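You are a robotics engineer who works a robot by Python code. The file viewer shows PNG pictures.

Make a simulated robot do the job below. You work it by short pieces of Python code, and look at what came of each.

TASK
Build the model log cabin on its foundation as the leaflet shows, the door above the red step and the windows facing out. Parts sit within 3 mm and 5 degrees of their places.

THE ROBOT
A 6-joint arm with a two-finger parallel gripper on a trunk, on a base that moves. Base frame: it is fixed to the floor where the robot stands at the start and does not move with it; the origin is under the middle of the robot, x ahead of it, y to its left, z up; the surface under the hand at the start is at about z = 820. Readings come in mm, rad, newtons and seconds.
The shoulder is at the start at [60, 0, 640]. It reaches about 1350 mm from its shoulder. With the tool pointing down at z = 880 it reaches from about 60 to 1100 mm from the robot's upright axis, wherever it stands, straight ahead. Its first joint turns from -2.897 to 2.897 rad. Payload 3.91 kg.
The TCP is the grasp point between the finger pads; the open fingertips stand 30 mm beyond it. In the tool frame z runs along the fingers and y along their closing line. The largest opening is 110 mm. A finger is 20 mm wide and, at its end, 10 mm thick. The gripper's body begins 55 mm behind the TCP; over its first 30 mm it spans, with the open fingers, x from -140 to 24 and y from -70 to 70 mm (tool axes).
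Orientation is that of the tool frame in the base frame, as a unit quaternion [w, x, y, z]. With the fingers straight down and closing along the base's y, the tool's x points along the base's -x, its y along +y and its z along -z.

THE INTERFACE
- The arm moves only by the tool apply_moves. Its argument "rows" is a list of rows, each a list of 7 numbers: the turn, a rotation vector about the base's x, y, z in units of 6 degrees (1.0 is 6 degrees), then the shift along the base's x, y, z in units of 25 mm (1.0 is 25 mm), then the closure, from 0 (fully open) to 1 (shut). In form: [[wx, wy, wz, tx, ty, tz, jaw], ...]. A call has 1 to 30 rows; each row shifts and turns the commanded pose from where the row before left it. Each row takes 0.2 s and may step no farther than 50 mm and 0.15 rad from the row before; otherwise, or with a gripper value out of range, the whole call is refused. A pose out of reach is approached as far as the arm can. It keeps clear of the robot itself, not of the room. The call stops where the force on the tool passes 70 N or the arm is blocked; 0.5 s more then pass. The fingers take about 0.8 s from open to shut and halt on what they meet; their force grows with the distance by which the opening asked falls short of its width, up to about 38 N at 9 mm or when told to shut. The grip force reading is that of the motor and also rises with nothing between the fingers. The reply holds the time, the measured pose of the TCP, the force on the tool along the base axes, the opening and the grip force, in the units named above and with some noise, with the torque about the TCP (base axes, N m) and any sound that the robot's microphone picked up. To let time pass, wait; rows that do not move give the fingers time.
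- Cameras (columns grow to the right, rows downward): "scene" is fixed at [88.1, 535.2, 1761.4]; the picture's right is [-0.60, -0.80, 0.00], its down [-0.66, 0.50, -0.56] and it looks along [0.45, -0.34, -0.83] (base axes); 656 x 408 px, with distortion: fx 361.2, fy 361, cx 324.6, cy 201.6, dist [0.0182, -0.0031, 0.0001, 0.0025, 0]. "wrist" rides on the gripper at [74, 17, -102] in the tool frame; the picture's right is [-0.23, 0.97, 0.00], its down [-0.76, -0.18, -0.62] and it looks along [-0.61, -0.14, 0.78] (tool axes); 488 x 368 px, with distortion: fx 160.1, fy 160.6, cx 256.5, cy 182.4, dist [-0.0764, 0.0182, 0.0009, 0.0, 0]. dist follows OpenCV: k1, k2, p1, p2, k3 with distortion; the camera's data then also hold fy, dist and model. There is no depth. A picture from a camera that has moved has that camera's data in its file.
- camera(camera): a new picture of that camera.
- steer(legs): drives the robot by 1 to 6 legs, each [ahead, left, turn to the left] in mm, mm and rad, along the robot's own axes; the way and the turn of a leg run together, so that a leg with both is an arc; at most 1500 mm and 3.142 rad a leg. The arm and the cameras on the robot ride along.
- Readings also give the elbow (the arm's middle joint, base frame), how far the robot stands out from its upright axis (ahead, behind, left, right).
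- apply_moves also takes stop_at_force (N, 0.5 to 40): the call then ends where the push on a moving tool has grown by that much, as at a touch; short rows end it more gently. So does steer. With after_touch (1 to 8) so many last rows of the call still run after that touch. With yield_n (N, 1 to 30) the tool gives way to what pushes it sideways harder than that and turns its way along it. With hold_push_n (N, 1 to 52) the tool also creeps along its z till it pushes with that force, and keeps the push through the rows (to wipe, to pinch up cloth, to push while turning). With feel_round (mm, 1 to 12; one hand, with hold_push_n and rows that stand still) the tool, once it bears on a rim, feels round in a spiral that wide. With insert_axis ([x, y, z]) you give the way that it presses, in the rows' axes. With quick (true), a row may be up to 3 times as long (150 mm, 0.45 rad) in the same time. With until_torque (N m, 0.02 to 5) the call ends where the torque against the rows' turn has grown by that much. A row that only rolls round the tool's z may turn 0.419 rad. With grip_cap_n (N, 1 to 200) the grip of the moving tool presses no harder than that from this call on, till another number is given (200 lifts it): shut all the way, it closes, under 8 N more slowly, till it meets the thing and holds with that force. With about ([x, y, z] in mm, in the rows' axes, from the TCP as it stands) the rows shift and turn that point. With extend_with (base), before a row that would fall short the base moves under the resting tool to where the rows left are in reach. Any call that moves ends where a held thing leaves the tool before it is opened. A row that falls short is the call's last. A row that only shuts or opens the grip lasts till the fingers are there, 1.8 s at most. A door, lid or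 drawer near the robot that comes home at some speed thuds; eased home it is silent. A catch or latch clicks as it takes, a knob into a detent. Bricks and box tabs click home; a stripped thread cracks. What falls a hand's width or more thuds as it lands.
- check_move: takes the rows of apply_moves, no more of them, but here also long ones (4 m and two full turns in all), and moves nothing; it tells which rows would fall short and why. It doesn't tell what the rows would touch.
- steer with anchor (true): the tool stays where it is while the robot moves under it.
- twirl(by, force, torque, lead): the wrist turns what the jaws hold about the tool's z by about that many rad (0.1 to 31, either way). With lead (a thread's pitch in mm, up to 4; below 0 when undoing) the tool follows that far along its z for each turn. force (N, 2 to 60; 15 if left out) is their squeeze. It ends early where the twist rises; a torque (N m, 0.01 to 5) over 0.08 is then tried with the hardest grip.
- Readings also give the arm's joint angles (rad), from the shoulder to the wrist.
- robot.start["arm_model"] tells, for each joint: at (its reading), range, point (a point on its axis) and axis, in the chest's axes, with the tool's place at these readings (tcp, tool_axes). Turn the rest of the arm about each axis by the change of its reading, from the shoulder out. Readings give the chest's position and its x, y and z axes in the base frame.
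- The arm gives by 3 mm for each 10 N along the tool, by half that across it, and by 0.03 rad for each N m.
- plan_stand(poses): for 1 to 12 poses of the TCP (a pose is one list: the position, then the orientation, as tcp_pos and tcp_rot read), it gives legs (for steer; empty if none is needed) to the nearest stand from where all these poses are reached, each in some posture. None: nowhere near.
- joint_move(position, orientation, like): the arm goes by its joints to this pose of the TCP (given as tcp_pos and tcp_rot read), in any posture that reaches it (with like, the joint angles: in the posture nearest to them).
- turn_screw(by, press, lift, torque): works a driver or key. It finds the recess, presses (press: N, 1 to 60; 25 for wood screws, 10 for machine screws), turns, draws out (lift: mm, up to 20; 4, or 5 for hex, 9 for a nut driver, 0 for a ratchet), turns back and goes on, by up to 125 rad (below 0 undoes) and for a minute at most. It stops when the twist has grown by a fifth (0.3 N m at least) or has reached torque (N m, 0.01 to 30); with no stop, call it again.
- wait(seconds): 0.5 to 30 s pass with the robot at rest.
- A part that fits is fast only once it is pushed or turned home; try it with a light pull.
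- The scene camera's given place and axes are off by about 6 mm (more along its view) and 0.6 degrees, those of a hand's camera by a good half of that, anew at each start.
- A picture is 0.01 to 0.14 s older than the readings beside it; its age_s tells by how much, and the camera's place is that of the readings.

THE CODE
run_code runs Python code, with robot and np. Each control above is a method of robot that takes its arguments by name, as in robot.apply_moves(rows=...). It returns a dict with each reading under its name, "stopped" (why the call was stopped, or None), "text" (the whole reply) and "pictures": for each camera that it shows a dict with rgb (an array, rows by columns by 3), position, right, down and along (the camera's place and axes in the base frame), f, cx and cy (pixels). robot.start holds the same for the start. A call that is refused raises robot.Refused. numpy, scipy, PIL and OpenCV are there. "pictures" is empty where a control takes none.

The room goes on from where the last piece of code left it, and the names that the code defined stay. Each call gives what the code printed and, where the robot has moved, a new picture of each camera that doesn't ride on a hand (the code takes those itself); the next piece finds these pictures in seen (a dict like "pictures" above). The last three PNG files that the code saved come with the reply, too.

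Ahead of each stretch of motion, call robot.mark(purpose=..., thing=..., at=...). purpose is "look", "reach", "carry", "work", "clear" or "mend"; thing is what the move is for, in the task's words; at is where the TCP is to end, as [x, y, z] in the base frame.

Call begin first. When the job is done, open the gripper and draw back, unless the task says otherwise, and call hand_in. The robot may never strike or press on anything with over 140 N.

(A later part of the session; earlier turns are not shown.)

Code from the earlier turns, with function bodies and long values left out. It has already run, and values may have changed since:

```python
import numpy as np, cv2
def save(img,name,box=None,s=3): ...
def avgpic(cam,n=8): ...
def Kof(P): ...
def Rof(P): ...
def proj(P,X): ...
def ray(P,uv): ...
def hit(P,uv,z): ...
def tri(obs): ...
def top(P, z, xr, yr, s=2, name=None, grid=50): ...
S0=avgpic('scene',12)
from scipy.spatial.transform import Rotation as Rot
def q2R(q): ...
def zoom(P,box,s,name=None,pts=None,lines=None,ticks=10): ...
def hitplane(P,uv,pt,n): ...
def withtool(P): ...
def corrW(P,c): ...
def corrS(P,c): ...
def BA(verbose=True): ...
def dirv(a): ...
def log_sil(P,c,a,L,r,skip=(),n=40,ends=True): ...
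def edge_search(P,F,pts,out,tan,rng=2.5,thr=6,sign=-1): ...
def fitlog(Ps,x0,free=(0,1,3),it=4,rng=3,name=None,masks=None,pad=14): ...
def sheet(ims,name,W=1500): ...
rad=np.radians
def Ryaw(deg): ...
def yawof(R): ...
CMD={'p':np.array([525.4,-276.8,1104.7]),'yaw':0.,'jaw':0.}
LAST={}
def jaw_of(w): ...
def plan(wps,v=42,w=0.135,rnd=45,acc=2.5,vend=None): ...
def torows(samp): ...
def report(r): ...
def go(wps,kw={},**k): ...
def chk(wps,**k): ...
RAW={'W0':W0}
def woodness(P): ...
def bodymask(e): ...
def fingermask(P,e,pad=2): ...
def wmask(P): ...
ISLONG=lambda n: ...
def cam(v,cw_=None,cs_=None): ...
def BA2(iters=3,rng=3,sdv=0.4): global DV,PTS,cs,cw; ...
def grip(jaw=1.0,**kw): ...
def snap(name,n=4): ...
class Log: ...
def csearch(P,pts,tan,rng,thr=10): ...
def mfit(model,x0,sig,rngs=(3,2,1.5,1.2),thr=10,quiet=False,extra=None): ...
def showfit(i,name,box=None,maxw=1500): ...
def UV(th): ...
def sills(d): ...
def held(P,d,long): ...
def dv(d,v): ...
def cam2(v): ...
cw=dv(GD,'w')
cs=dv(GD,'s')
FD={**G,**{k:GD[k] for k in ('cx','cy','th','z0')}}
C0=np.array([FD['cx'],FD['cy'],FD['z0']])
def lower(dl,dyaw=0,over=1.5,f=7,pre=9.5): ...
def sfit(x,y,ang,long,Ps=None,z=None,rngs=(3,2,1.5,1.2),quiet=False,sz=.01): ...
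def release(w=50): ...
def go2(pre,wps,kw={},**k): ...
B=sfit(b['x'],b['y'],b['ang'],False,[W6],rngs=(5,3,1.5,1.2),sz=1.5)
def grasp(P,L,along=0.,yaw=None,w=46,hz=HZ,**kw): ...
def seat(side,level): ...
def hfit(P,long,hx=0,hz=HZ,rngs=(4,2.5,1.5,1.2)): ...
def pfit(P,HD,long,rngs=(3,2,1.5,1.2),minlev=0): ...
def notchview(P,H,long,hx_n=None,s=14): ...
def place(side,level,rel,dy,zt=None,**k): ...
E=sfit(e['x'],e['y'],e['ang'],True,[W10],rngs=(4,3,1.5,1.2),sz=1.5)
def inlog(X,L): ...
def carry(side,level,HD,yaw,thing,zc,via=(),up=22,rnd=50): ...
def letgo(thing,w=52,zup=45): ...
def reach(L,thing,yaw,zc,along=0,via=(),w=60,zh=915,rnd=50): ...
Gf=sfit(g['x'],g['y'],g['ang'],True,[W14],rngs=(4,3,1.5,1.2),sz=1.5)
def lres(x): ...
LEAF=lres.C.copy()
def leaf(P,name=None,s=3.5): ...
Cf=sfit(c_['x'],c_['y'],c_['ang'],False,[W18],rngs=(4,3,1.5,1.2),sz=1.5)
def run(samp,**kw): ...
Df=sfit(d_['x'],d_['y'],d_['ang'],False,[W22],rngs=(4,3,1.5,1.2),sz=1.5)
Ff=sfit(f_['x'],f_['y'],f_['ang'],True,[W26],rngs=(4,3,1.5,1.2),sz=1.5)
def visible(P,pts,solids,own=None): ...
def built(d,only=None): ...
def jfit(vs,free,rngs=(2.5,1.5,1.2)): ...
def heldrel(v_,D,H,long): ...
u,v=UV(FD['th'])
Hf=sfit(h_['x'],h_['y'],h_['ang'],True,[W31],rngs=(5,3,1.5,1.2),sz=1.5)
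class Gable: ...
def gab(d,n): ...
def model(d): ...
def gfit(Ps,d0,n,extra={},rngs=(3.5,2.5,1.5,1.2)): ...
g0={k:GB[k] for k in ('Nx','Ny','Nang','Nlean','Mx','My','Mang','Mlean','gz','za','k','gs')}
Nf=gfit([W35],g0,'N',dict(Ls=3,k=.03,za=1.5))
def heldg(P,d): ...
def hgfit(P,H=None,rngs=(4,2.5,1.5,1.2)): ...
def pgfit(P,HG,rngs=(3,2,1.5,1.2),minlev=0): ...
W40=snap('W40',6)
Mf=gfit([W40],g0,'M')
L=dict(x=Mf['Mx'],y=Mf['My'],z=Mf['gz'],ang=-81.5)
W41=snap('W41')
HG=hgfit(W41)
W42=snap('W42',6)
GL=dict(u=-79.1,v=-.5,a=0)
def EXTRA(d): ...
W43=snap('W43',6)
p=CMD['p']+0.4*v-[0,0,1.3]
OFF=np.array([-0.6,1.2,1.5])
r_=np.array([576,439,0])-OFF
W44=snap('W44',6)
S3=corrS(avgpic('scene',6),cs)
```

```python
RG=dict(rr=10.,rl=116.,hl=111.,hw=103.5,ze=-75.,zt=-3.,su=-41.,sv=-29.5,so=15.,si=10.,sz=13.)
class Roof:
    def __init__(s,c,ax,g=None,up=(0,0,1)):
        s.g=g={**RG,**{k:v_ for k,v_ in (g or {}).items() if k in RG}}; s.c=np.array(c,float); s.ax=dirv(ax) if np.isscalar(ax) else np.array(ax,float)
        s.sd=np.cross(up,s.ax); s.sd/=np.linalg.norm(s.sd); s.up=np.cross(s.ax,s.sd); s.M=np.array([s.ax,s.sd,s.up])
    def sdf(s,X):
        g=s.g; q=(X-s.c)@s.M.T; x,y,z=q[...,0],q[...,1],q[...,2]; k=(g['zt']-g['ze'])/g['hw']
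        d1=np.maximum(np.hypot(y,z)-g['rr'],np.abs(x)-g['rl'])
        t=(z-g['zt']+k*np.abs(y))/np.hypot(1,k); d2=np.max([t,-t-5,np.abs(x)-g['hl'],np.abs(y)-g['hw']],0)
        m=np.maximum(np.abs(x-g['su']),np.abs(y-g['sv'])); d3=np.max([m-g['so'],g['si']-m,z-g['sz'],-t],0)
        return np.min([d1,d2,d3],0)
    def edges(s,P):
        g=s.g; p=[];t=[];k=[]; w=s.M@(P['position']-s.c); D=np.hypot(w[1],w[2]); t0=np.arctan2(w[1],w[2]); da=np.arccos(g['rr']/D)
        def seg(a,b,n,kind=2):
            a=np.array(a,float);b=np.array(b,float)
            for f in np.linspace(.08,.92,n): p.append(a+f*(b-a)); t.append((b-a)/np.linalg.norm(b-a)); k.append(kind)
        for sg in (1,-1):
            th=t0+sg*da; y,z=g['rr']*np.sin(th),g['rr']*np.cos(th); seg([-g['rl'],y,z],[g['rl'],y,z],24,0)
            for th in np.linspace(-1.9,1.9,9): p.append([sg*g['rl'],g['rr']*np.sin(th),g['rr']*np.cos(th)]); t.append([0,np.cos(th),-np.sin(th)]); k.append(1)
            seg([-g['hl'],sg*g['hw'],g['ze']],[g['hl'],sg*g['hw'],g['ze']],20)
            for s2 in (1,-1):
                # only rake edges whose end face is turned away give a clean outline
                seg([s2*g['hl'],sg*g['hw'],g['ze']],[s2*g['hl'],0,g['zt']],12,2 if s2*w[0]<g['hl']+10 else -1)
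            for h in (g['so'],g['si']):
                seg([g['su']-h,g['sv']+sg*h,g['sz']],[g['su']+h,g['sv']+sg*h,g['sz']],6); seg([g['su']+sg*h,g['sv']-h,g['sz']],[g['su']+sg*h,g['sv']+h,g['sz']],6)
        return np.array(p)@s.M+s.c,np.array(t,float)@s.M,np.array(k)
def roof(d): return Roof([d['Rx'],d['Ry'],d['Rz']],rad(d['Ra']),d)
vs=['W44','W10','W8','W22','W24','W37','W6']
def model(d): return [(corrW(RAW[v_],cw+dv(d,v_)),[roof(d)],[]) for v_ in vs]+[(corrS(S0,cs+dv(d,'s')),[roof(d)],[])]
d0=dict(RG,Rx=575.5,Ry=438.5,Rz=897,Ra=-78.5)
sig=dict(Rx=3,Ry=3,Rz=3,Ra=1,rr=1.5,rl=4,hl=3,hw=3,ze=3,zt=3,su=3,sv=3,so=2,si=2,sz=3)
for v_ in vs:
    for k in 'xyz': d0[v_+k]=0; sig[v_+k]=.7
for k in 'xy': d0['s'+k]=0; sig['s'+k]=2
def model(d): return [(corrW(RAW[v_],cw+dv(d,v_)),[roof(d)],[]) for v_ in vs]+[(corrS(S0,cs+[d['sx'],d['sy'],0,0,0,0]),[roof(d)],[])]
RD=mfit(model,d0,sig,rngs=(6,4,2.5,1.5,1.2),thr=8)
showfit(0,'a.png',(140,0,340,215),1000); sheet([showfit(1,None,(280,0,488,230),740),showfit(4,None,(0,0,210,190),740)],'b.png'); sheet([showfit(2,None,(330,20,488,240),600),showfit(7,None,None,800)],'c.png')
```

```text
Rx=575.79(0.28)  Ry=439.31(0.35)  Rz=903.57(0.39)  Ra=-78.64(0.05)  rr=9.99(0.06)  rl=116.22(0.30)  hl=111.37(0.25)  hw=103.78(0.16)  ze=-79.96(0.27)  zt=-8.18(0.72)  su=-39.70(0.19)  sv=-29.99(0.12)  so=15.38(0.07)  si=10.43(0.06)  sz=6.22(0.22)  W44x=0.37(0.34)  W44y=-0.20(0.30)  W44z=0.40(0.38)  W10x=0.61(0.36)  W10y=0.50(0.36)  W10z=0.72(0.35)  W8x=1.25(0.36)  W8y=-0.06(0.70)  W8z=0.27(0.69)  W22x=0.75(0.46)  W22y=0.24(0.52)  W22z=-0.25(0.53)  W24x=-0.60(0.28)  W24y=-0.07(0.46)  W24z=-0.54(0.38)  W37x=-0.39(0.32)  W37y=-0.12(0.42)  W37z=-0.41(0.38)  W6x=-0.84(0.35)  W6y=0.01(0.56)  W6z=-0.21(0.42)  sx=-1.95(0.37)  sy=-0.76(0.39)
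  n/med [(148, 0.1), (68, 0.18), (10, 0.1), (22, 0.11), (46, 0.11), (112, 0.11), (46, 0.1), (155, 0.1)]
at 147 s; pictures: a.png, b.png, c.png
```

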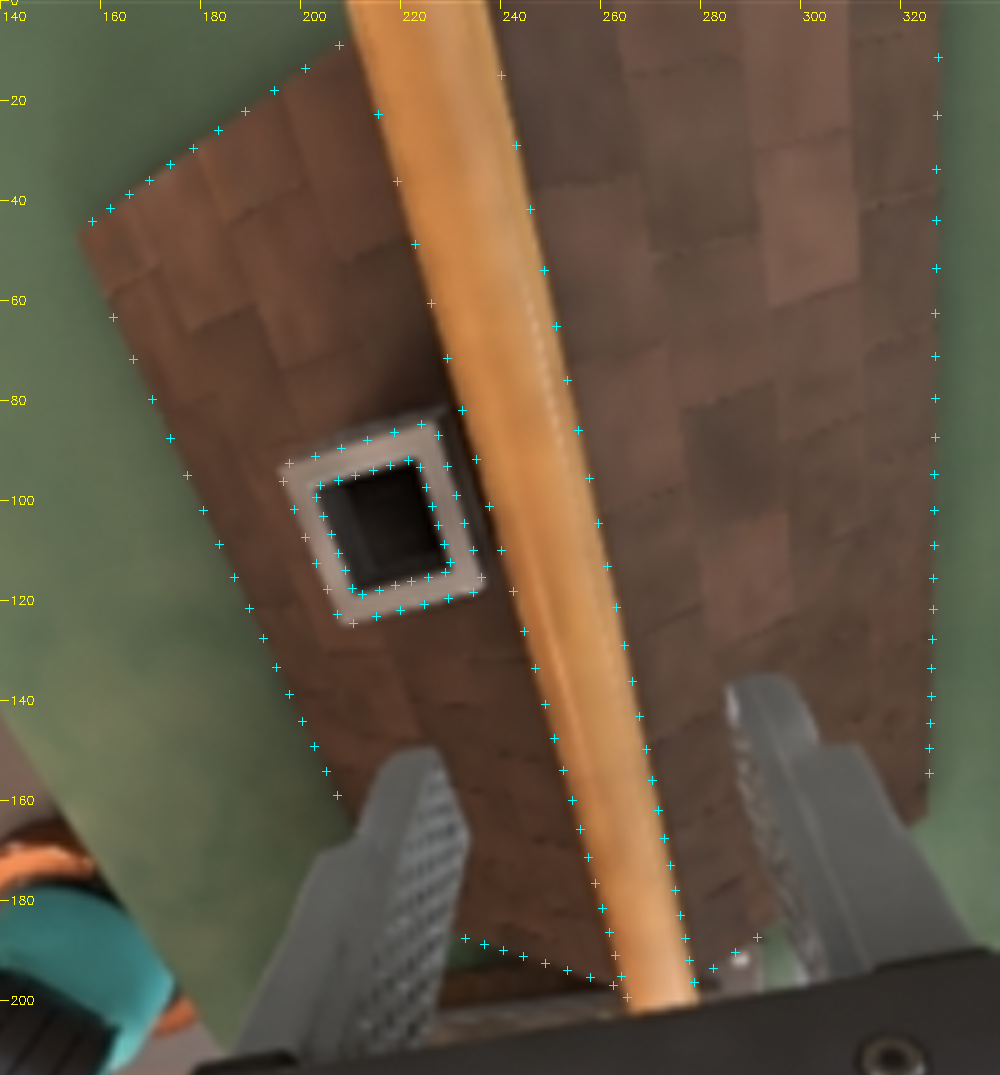

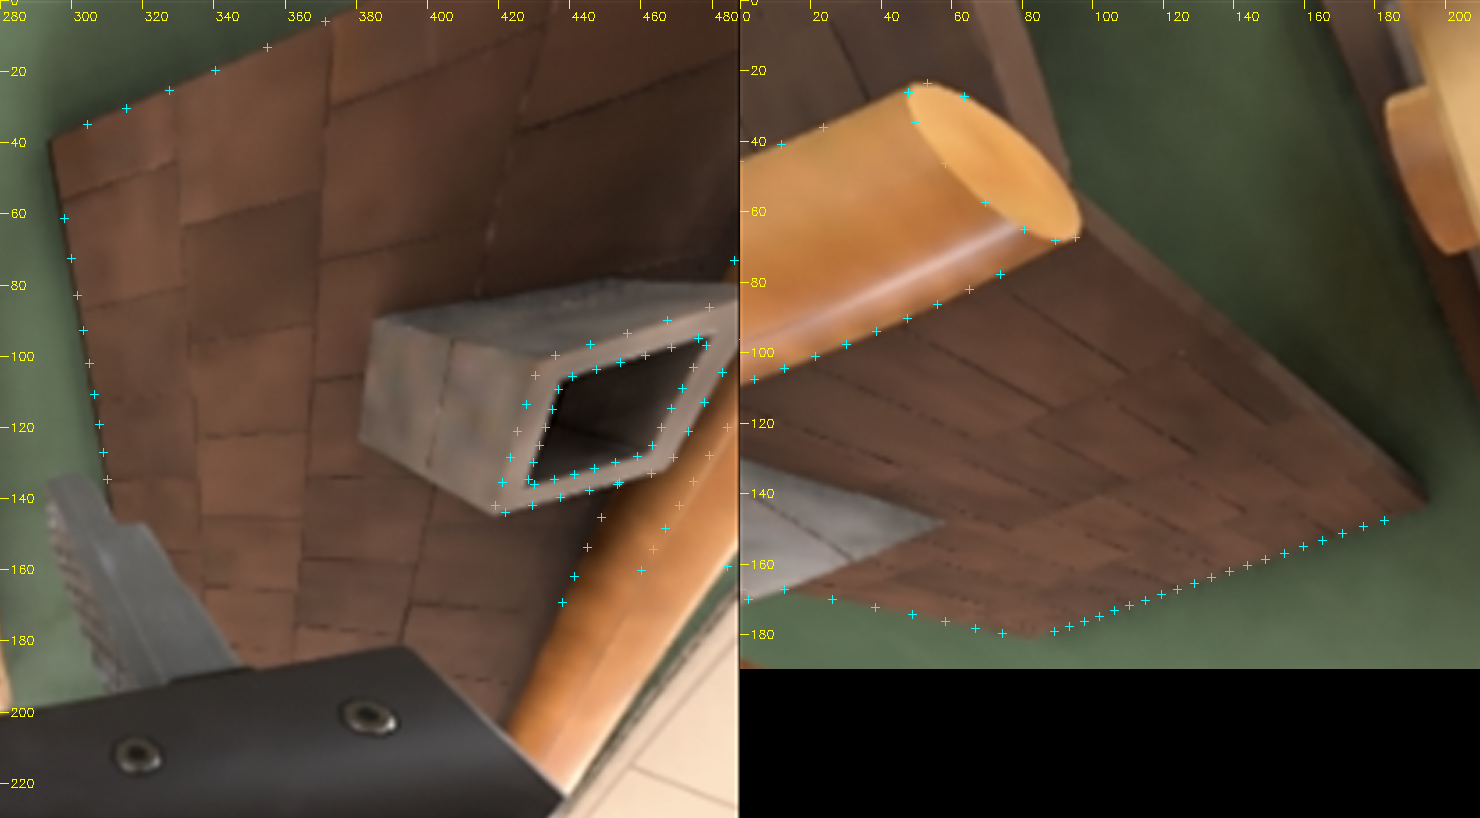

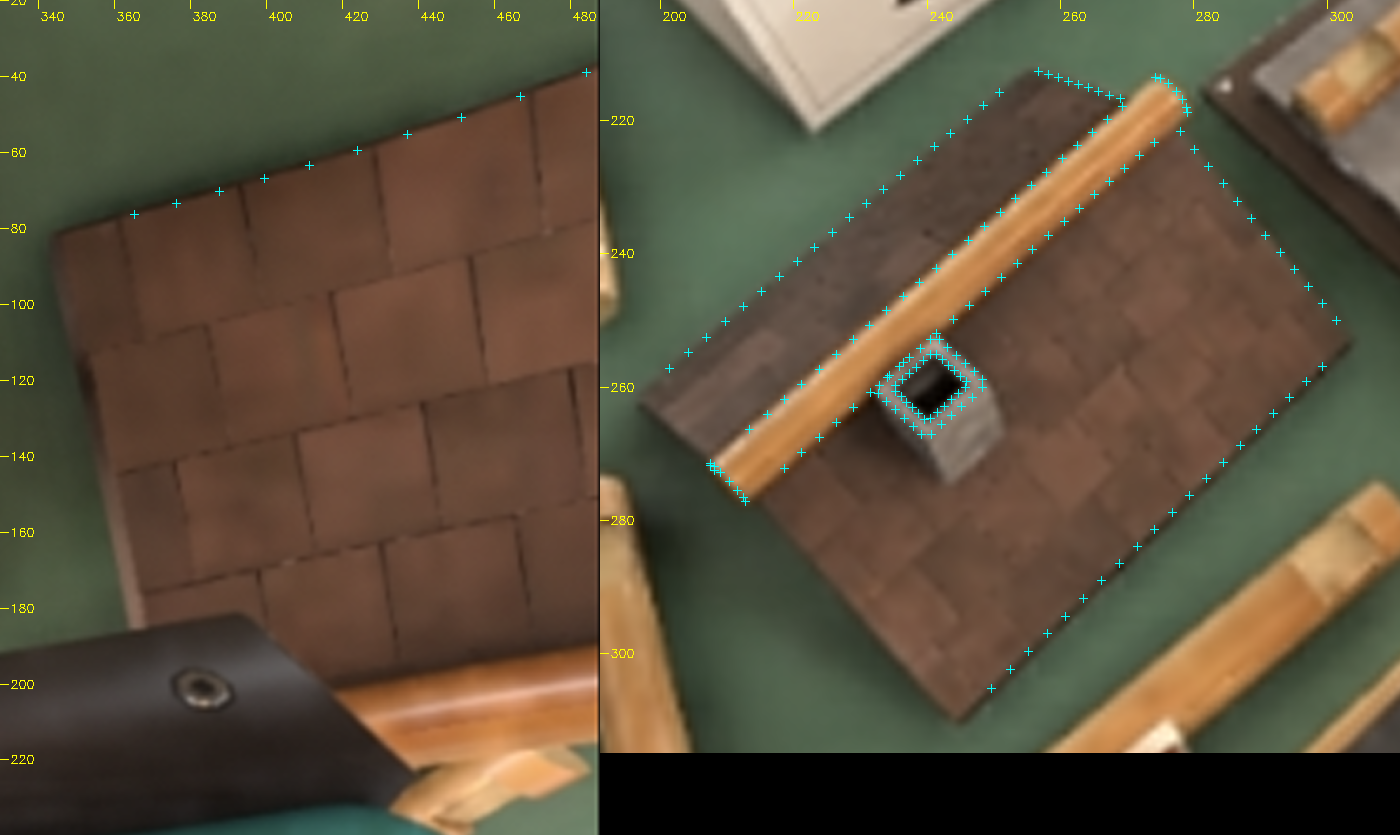

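```python
RG.update({k:RD[k] for k in RG}); RF=roof(RD)
ims=[]
for v_,box in [('W3',(420,150,488,205)),('W20',(405,160,488,215)),('W6',(210,180,270,215)),('W8',(410,185,488,245)),('W9',(410,195,488,250)),('W21',(420,180,488,230))]:
    P=cam2(v_); g=RG
    L=[np.linspace(a,b_,20)@RF.M+RF.c for s2 in (1,-1) for a,b_ in [((s2*g['hl'],g['hw'],g['ze']),(s2*g['hl'],0,g['zt']))]]
    ims.append(zoom(P,box,9,lines=[proj(P,l) for l in L]))
sheet(ims,'a.png')
```

```text
at 147 s; pictures: a.png
```

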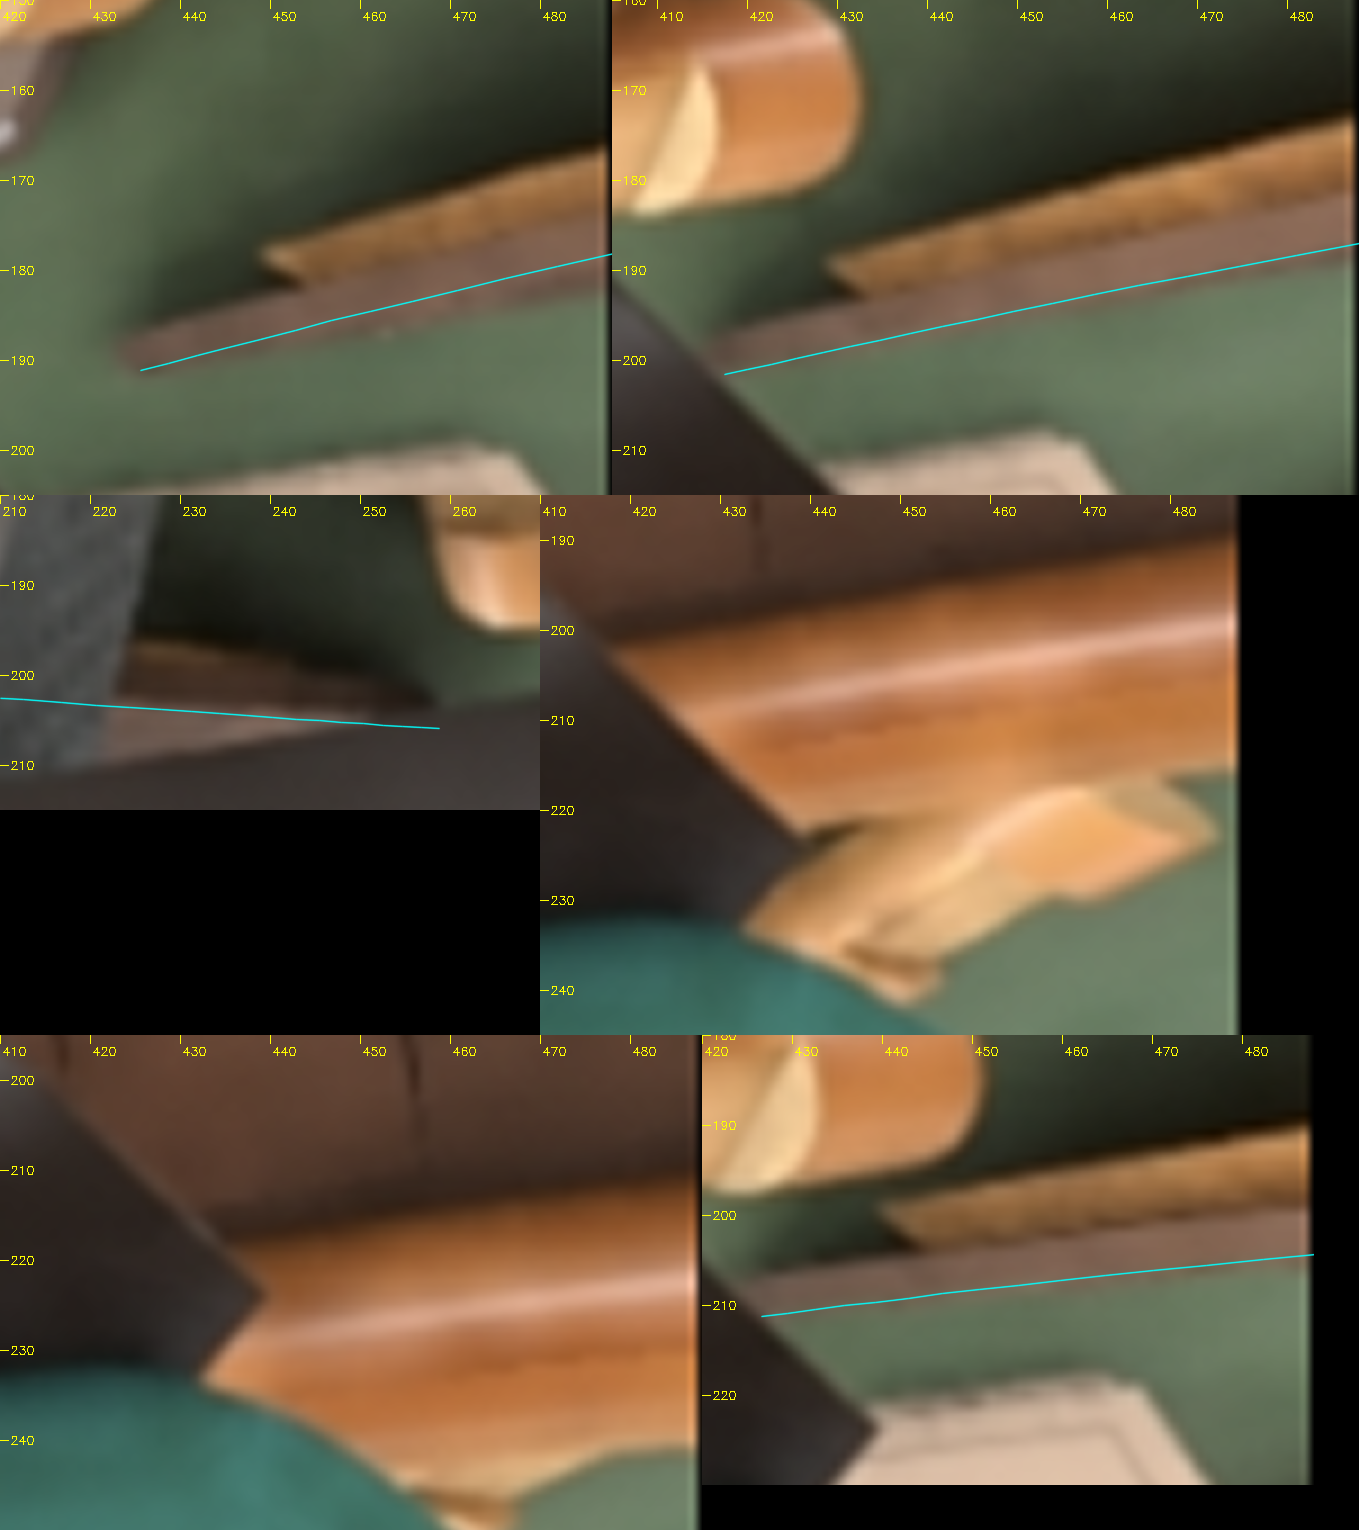

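```python
X,e=tri([(cam2('W3'),(448.5,178.3)),(cam2('W20'),(428.5,189.3)),(cam2('W21'),(439.3,199.5))]); q=RF.M@(X-RF.c); print('batten corner',q.round(1),e,'below top',round(RG['zt']-.692*abs(q[1])-q[2],1))
P=dict(W44); P['pt']=W44['pt']+W44['Rt']@dv(RD,'W44')[:3]
L=dict(x=RD['Rx'],y=RD['Ry'],z=RD['Rz'],ang=RD['Ra'])
robot.mark(purpose='reach',thing='roof',at=[575.8,439.3,923.3])
grasp(P,L,along=-1.5,w=36,hz=19.7)
W45=snap('W45',6)
def heldr(P,d):
    R=P['Rt']@Rot.from_euler('xyz',[d.get('hroll',0),d.get('hpitch',0),d.get('hyaw',0)],degrees=True).as_matrix()
    return Roof(P['pt']+P['Rt']@[d['hx'],d['hy'],d['hz']],-R[:,0],up=-R[:,2])
def hrfit(P,H=None,rngs=(4,2.5,1.5,1.2)):
    H=H or dict(hx=-1.5,hy=0,hz=19.7,hyaw=0,hpitch=0,hroll=0)
    return mfit(lambda d:[(P,[heldr(P,d)],[])],H,dict(hx=3,hy=.5,hz=1.5,hyaw=.5,hpitch=1,hroll=1.5),rngs=rngs,thr=8)
HR=hrfit(W45); showfit(0,'a.png',(0,0,488,260))
```

```text
batten corner [101.7  75.7 -79.7] [array([ 0.05, -0.18]), array([0.07, 0.36]), array([-0.12, -0.2 ])] below top 19.1
grasp dl [ -1.3   1.5 -53. ] -0.23
t 148.7 tcp [575.0, 439.5, 925.3] yaw -78.39 tilt [0.06 0.25] F [-0.6, -0.5, -0.1] T [-0.1, -0.1, -0.09] w 19.3 37.9 stop None j7 2.073
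    ['mean force: [0.06, -0.05, 0.18]', "joints allow a turn about the tool's z of: [0.873, -5.061]"]
W45 pt [575.4 438.8 925. ] pt-cmd [ 0.1 -0.5  3. ] cam-tcp [ 0.8 -1.5 -0.1] yaw -78.35
hx=-0.63(0.09)  hy=0.26(0.11)  hz=21.20(0.21)  hyaw=0.20(0.10)  hpitch=0.05(0.09)  hroll=-0.09(0.07)
  n/med [(111, 0.1)]
at 149 s; pictures: scene, a.png
```

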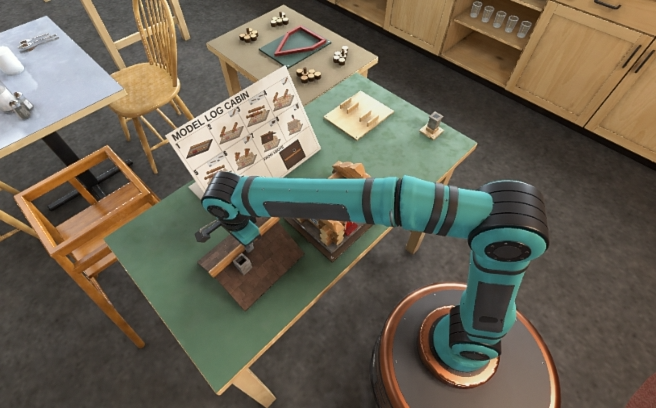

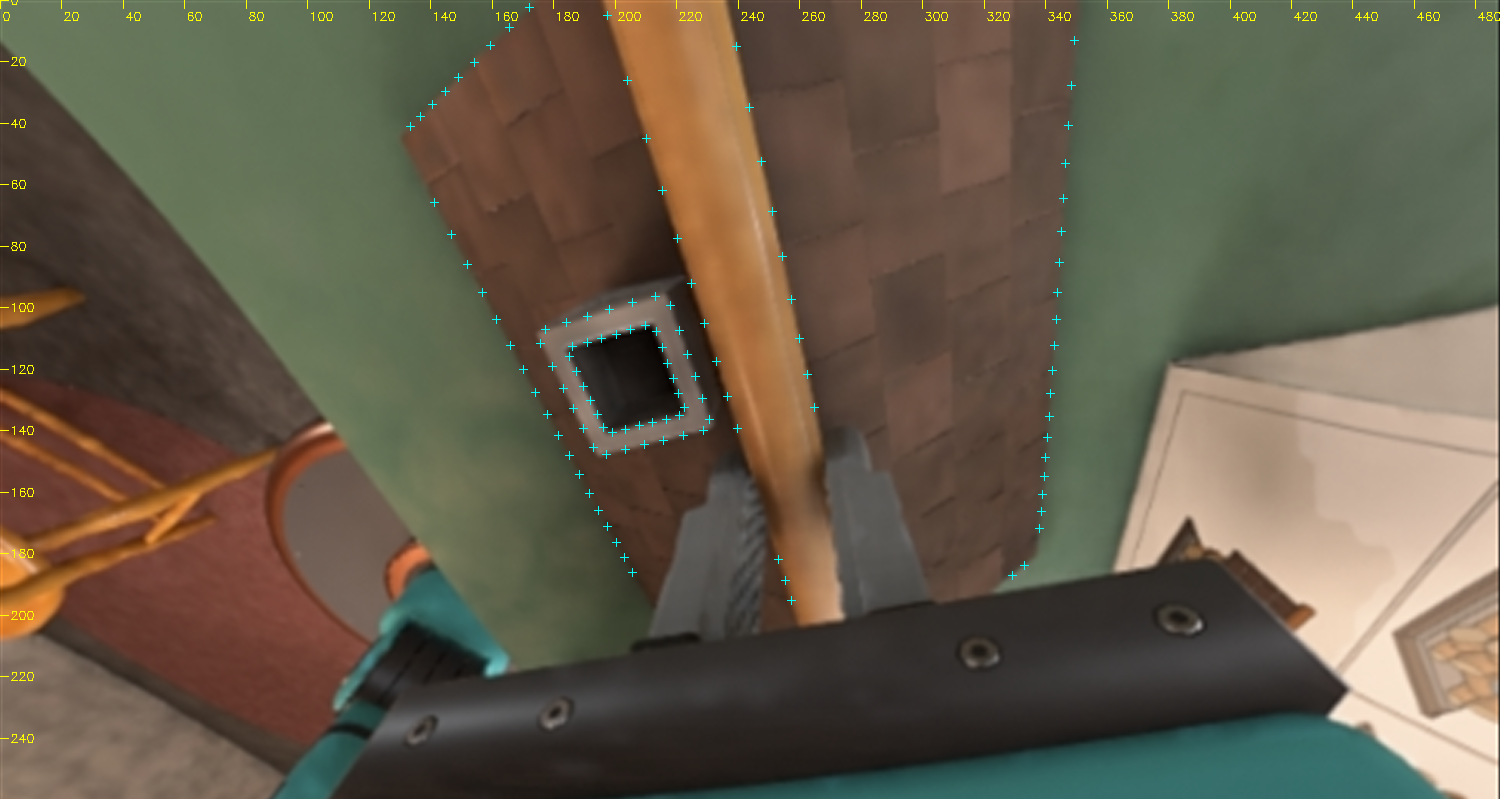

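```python
yaw=FD['th']+90
tg=np.array([554.4,145.6,988.0])+0.4*u-0.3*v; tcp=tg-Ryaw(yaw)@[HR['hx'],HR['hy'],HR['hz']]; c=tcp-OFF; p=CMD['p']
wp=[[p[0],p[1],975,-75],[572,405,1100,-15],[c[0]+2,c[1]+25,1100,yaw-6],[c[0],c[1],1075,yaw],[c[0],c[1],c[2]+32,yaw]]
s=plan(wp,w=.145,rnd=30,v=44); print(len(s)); print(s[:,:4].round(0).tolist())
# clearance of the roof's underside from the gable tops along the path
gp=np.array([C0+[0,0,75]+a*u+b_*v+[0,0,62.1-.7*abs(b_)] for a in (-95,-65,65,95) for b_ in np.linspace(-88,88,23)])
mn=[]
for q in s:
    R=Ryaw(q[3]); loc=(gp-(q[:3]+OFF))@R; ins=(np.abs(loc[:,0])<120)&(np.abs(loc[:,1])<110)
    mn.append(round(float(np.min(loc[ins,2]-(21.2+8.2+19+.692*np.abs(loc[ins,1]))))) if ins.any() else None)
print(mn); print(robot.check_move(rows=torows(s[:30]))['text'])
```

```text
25
[[575.0, 439.0, 936.0, -78.0], [575.0, 438.0, 967.0, -74.0], [575.0, 434.0, 993.0, -66.0], [574.0, 429.0, 1011.0, -58.0], [574.0, 425.0, 1028.0, -49.0], [573.0, 420.0, 1045.0, -41.0], [573.0, 415.0, 1062.0, -33.0], [573.0, 410.0, 1079.0, -25.0], [572.0, 402.0, 1091.0, -17.0], [571.0, 389.0, 1098.0, -9.0], [570.0, 373.0, 1100.0, -0.0], [569.0, 355.0, 1100.0, 8.0], [568.0, 337.0, 1100.0, 16.0], [567.0, 319.0, 1100.0, 24.0], [565.0, 301.0, 1100.0, 32.0], [564.0, 283.0, 1100.0, 40.0], [563.0, 265.0, 1100.0, 49.0], [562.0, 247.0, 1100.0, 57.0], [561.0, 229.0, 1100.0, 65.0], [560.0, 211.0, 1100.0, 73.0], [559.0, 192.0, 1100.0, 81.0], [557.0, 173.0, 1097.0, 90.0], [556.0, 149.0, 1077.0, 97.0], [555.0, 143.0, 1050.0, 98.0], [555.0, 143.0, 1040.0, 98.0]]
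[None, None, None, None, None, None, None, None, None, None, None, None, 20, 17, 34, 50, 64, 72, 37, 51, 61, 66, 56, 30, 20]
every row is in reach
at 149 s; pictures: scene
```

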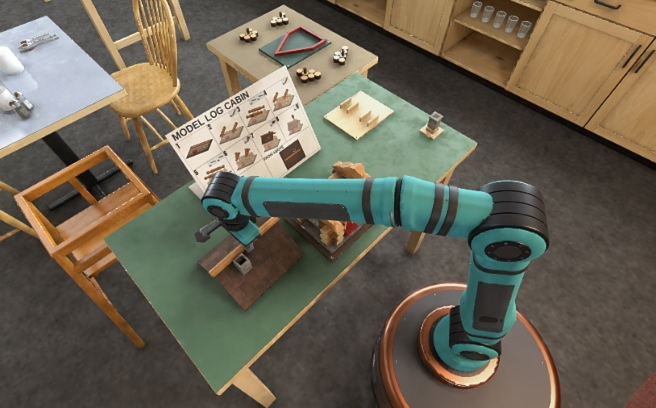

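```python
wp[1][2]=wp[2][2]=1105
s=plan(wp,w=.125,rnd=30,v=36); print(len(s))
if len(s)>30: s=plan(wp,w=.135,rnd=30,v=38); print(len(s))
robot.mark(purpose='carry',thing='roof',at=tcp.round(1).tolist())
run(s)
W46=snap('W46',6); HR2=hrfit(W46,HR); showfit(0,'a.png',(0,0,488,300))
S4=corrS(avgpic('scene',10),cs); zoom(S4,(270,130,410,270),9,'b.png')
```

```text
29
t 155.0 tcp [553.4, 144.1, 1041.3] yaw 98.35 tilt [-0.47 -0.2 ] F [0.0, -0.5, -2.8] T [0.0, 0.03, 0.01] w 19.2 37.9 stop None j7 -1.431
    ["joints allow a turn about the tool's z of: [4.363, -1.571]"]
W46 pt [ 553.5  144.3 1041.4] pt-cmd [-1.6  0.9  1.7] cam-tcp [0.2 0.4 0.7] yaw 98.26
hx=-0.43(0.10)  hy=0.16(0.12)  hz=20.96(0.21)  hyaw=0.25(0.10)  hpitch=-0.24(0.10)  hroll=-0.20(0.07)
  n/med [(114, 0.1)]
at 155 s; pictures: scene, a.png, b.png
```

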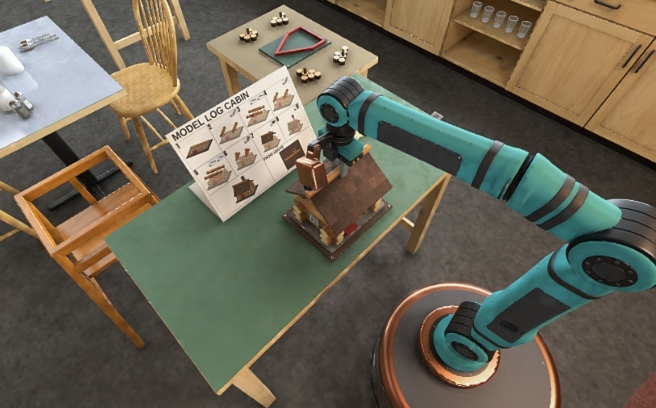

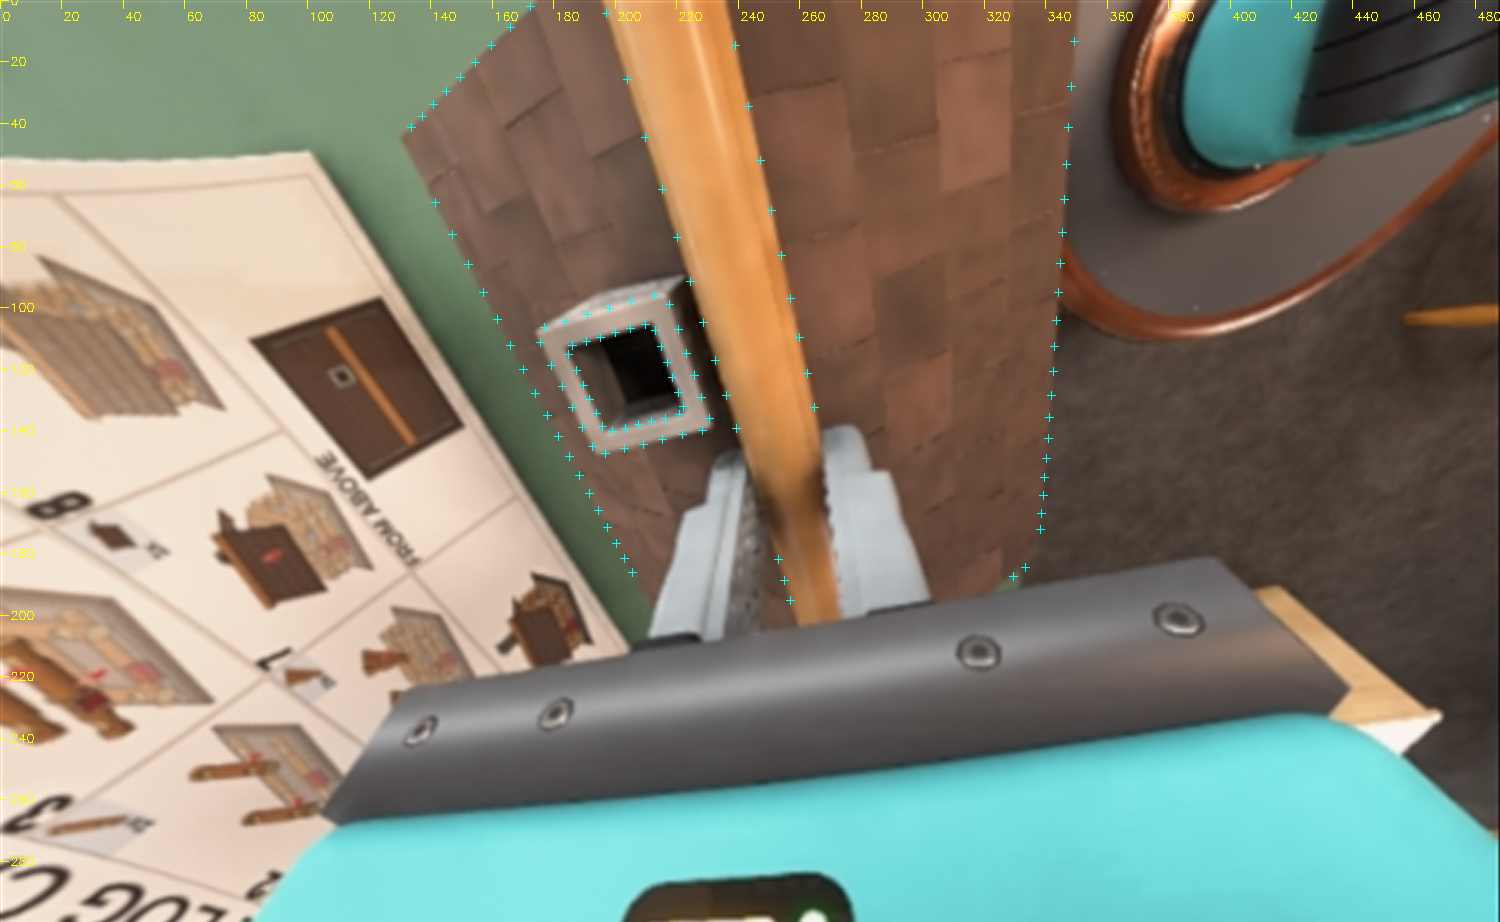

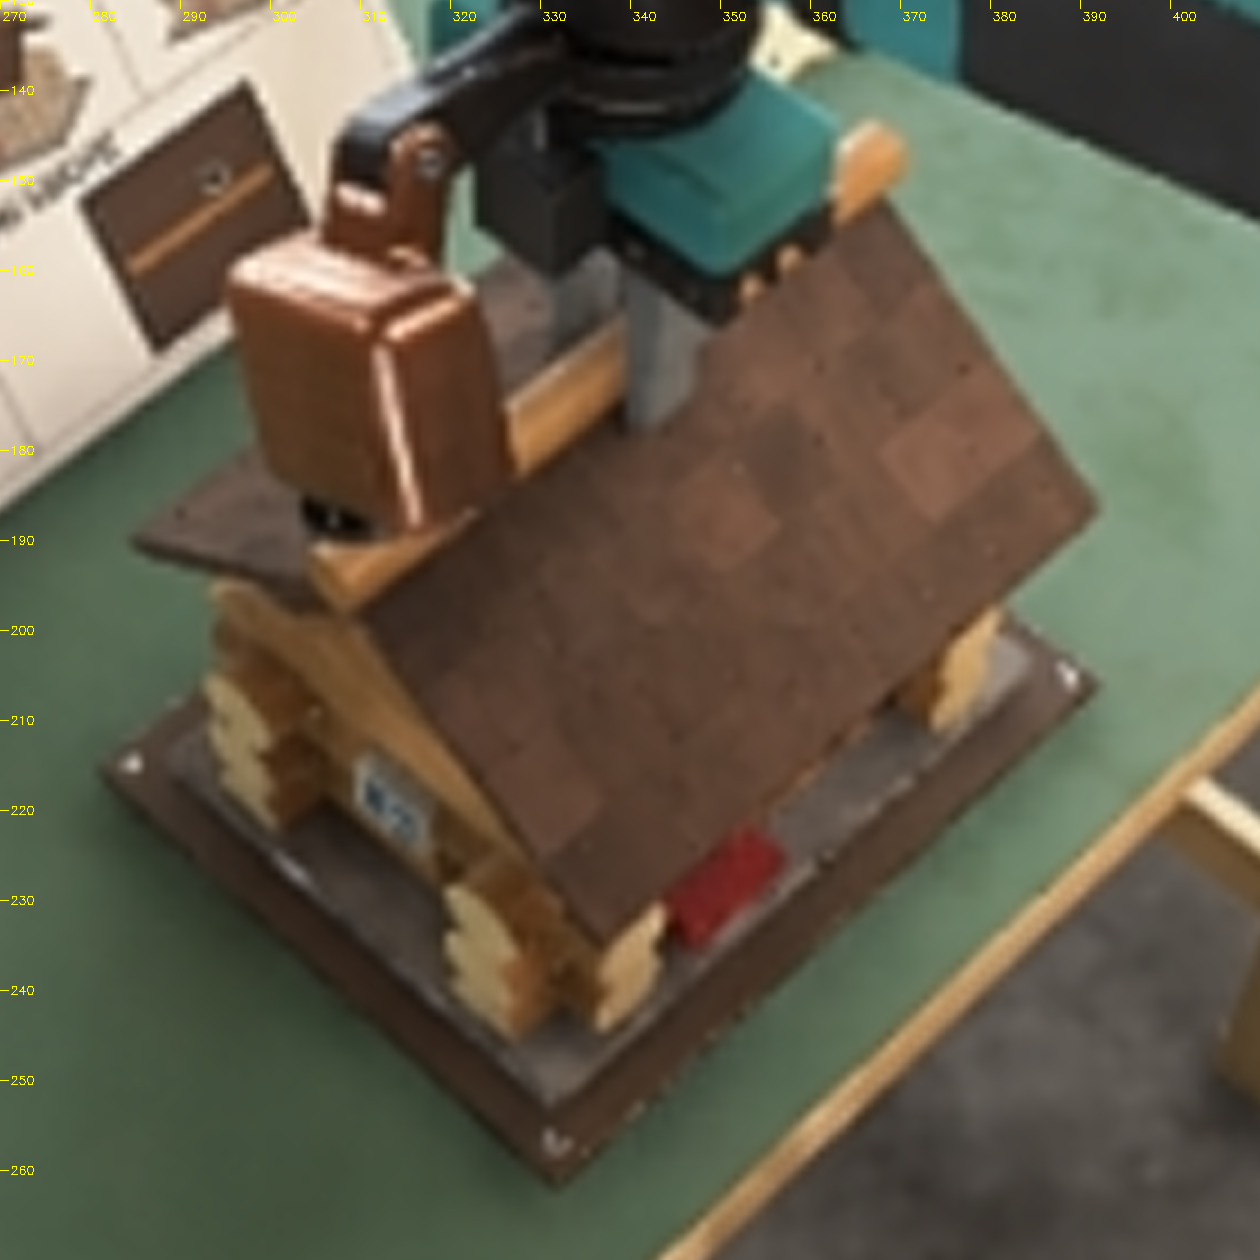

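```python
Cc=np.array([554.3,145.5,835.6])
def relc(X): return (np.array([u,v,[0,0,1]])@(X-Cc)).round(2)
h=heldr(W46,HR2); print('by arm pose',relc(h.c),'yaw',np.degrees(np.arctan2(h.ax[1],h.ax[0]))-90,'up',np.degrees(h.up[:2]))
# scene camera, recalibrated on everything measured by the hand camera
FD2={**FD,'cx':Cc[0],'cy':Cc[1],'z0':Cc[2]}
known=[Log([L_['x'],L_['y'],831.6],rad(L_['ang']),lg) for L_,lg in ((B,False),(E,True),(Gf,True),(Cf,False),(Df,False),(Ff,True),(Hf,True))]
def model(d): return [(corrS(S0,dv(d,'s')),sills(FD2)+known+[roof(RD),gab({**g0,**Nf},'N'),gab({**g0,**Mf},'M')],[])]
SD=mfit(model,{'s'+k:cs[i] for i,k in enumerate('xyzabc')},{'s'+k:(5 if i<3 else .006) for i,k in enumerate('xyzabc')},rngs=(2,1.5,1.2)); cs2=dv(SD,'s'); print(cs2)
def sroof(S,z,sz=.5):
    P=corrS(S,cs2)
    D=mfit(lambda d:[(P,[roof(d)],[])],dict(Rx=554,Ry=145,Rz=z,Ra=98.3),dict(Rx=3,Ry=3,Rz=sz,Ra=1),rngs=(2,1.5,1.2))
    print('by scene',relc(np.array([D['Rx'],D['Ry'],D['Rz']])),D['Ra']-90); return D
S4r=avgpic('scene',10); sroof(S4r,h.c[2]); showfit(0,'a.png',(275,135,400,245),1100)
```

```text
by arm pose [  0.62  -1.27 184.85] yaw 8.001100724044292 up [ 0.70810927 -0.17920537]
sx=-4.91(0.79)  sy=-2.44(0.69)  sz=-2.60(0.69)  sa=0.00(0.00)  sb=-0.00(0.00)  sc=0.01(0.00)
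  n/med [(130, 0.2), (134, 0.2), (153, 0.1), (159, 0.11), (126, 0.2), (115, 0.2), (156, 0.21), (133, 0.3), (101, 0.19), (157, 0.19), (95, 0.3), (89, 0.5)]
[-4.90888435 -2.43679903 -2.59565697  0.0034172  -0.00495658  0.01009832]
Rx=553.25(0.42)  Ry=144.09(0.47)  Rz=1020.56(0.48)  Ra=98.00(0.25)
  n/med [(110, 0.39)]
by scene [  1.24  -1.25 184.96] 7.999402739511154
at 155 s; pictures: a.png
```

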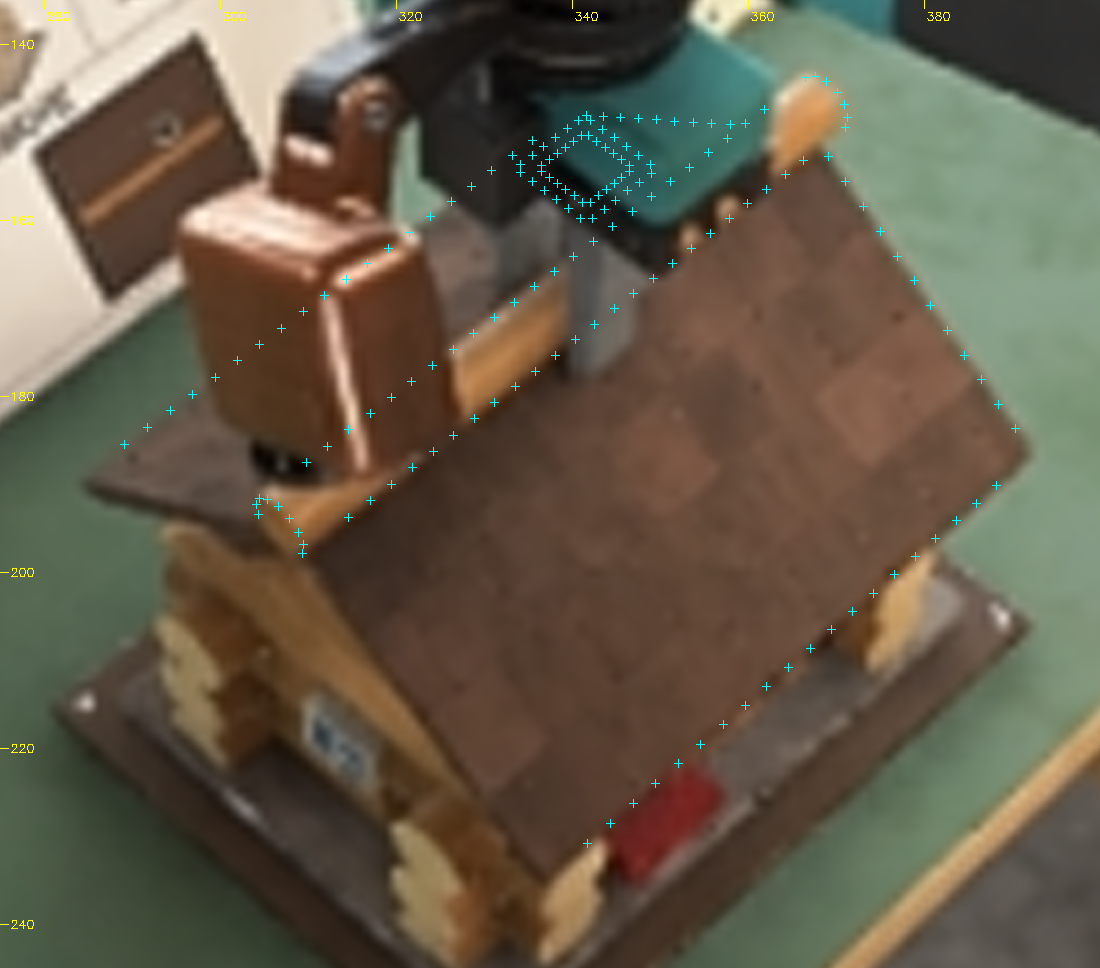

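```python
class Quad:
    def __init__(s,d):
        a=dirv(rad(d['qa'])); b=np.cross([0,0,1],a)*np.cos(rad(d['qt']))+np.array([0,0,1])*np.sin(rad(d['qt'])); c=np.array([d['qx'],d['qy'],d['qz']])
        s.C=np.array([c+i*a*d['qw']+j*b*d['qh'] for i,j in ((-1,-1),(1,-1),(1,1),(-1,1))])
    def sdf(s,X): return np.full(X.shape[:-1],9.)
    def edges(s,P):
        p=[];t=[]
        for i in range(4):
            a,b=s.C[i],s.C[(i+1)%4]
            for f in np.linspace(.08,.92,14): p.append(a+f*(b-a)); t.append((b-a)/np.linalg.norm(b-a))
        return np.array(p),np.array(t),np.full(len(p),2)
c=LEAF[0]+(1078.5/1473)*(LEAF[1]-LEAF[0])+(893/1057)*(LEAF[3]-LEAF[0])
# per-view shifts that put the cabin at Cc (from the cabin fits in those views)
cab={'W16':(554.0,145.32,836.56),'W17':(553.24,145.28,836.76),'W33':(553.95,145.94,834.56),'W34':(553.79,145.49,834.91),'W29':(554.5,144.3,835.5)}
def shifted(v_,sh):
    P=dict(cam2(v_)); P['position']=P['position']+sh; P['pt']=P['pt']+sh; return P
def model(d):
    return [(shifted(v_,Cc-np.array(cab[v_])+dv(d,v_)[:3]),[Quad(d)],[]) for v_ in ('W16','W17','W33','W34')]+[(corrW(RAW['W46'],cw+dv(d,'n')),[Quad(d)],[])]
d0=dict(qx=c[0],qy=c[1],qz=c[2],qa=-81.1,qt=60,qw=42.7,qh=34.7); sig=dict(qx=4,qy=4,qz=4,qa=1,qt=2,qw=2,qh=2)
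for v_ in ('W16','W17','W33','W34'):
    for k in 'xyz': d0[v_+k]=0; sig[v_+k]=.3
for i,k in enumerate('xyzabc'): d0['n'+k]=0; sig['n'+k]=.8 if i<3 else .0012
QD=mfit(model,d0,sig,rngs=(5,3,1.5,1.2))
print('by leaflet',relc(h.c+W46['Rt']@dv(QD,'n')[:3]))
sheet([showfit(i,None,None,480) for i in (0,2,4)],'b.png')
```

```text
qx=800.55(0.44)  qy=143.64(0.16)  qz=861.80(0.37)  qa=-81.25(0.16)  qt=59.87(0.50)  qw=42.03(0.10)  qh=34.30(0.10)  W16x=0.35(0.23)  W16y=0.31(0.21)  W16z=0.65(0.21)  W17x=0.40(0.24)  W17y=-0.46(0.22)  W17z=0.58(0.21)  W33x=-0.58(0.23)  W33y=-0.20(0.22)  W33z=-0.93(0.23)  W34x=-0.28(0.24)  W34y=0.42(0.23)  W34z=-0.61(0.24)  nx=0.60(0.44)  ny=-0.90(0.56)  nz=-2.03(0.58)  na=0.00(0.00)  nb=0.00(0.00)  nc=0.00(0.00)
  n/med [(52, 0.09), (43, 0.09), (55, 0.1), (36, 0.1), (56, 0.1)]
by leaflet [  1.22  -0.36 186.87]
at 155 s; pictures: b.png
```

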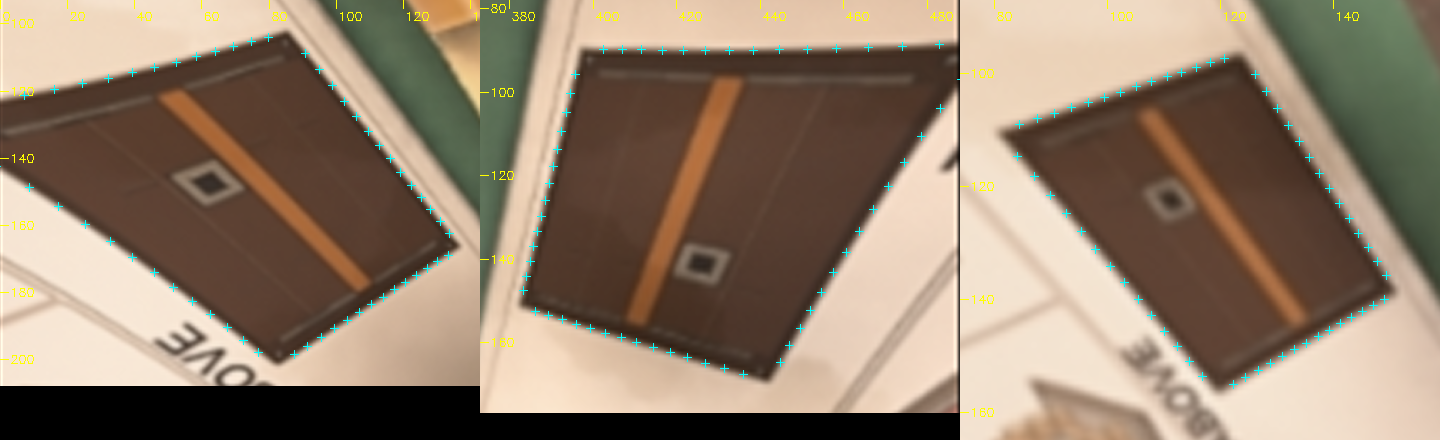

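```python
lower(-0.55*u+0.5*v+np.array([0,0,-33.0]),0.25,over=4.0,f=6,pre=16)
W47=snap('W47',6); HR3=hrfit(W47,HR2); h=heldr(W47,HR3); print('by arm pose',relc(h.c),'yaw',np.degrees(np.arctan2(h.ax[1],h.ax[0]))-90,'up',np.degrees(h.up[:2]))
S5r=avgpic('scene',10); sroof(S5r,h.c[2]); zoom(corrS(S5r,cs2),(270,130,410,270),9,'b.png')
def byleaf(v_,h):
    d0={k:QD[k] for k in ('qx','qy','qz','qa','qt','qw','qh')}; sig={}
    for i,k in enumerate('xyzabc'): d0['n'+k]=0; sig['n'+k]=.8 if i<3 else .0012
    D=mfit(lambda d:[(corrW(RAW[v_],cw+dv(d,'n')),[Quad(d)],[])],d0,sig,rngs=(3,1.5,1.2),quiet=True)
    print('by leaflet',relc(h.c+RAW[v_]['Rt']@dv(D,'n')[:3]))
byleaf('W47',h)
```

```text
aim cmd [ 555.5  144.  1006.7]
t 158.0 tcp [554.2, 143.6, 1012.4] yaw 98.76 tilt [-0.1   0.24] F [-0.1, -0.4, -0.9] T [-0.03, 0.0, -0.02] w 19.2 38.0 stop stopped in row 12: the force on the tool changed by as much as was asked; the commanded pose now lies on the row's line, as far along as the tool got j7 -1.442
    ["joints allow a turn about the tool's z of: [4.363, -1.571]", "stopped in row 12: the force on the tool changed by as much as was asked; the commanded pose now lies on the row's line, as far along as the tool got"]
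W47 pt [ 553.9  143.7 1012.6] pt-cmd [-1.6 -0.2  1.4] cam-tcp [-0.6  0.3  1. ] yaw 98.72
hx=-0.37(0.10)  hy=0.21(0.12)  hz=20.84(0.22)  hyaw=0.21(0.10)  hpitch=-0.28(0.10)  hroll=-0.21(0.07)
  n/med [(114, 0.11)]
by arm pose [  1.22  -0.94 156.19] yaw 8.507296560994163 up [ 0.51667952 -0.45353902]
Rx=551.79(0.42)  Ry=146.24(0.48)  Rz=991.77(0.48)  Ra=98.34(0.24)
  n/med [(97, 0.38)]
by scene [ -1.1   -2.38 156.17] 8.344542291006874
by leaflet [  1.11  -0.58 156.96]
at 158 s; pictures: scene, b.png
```

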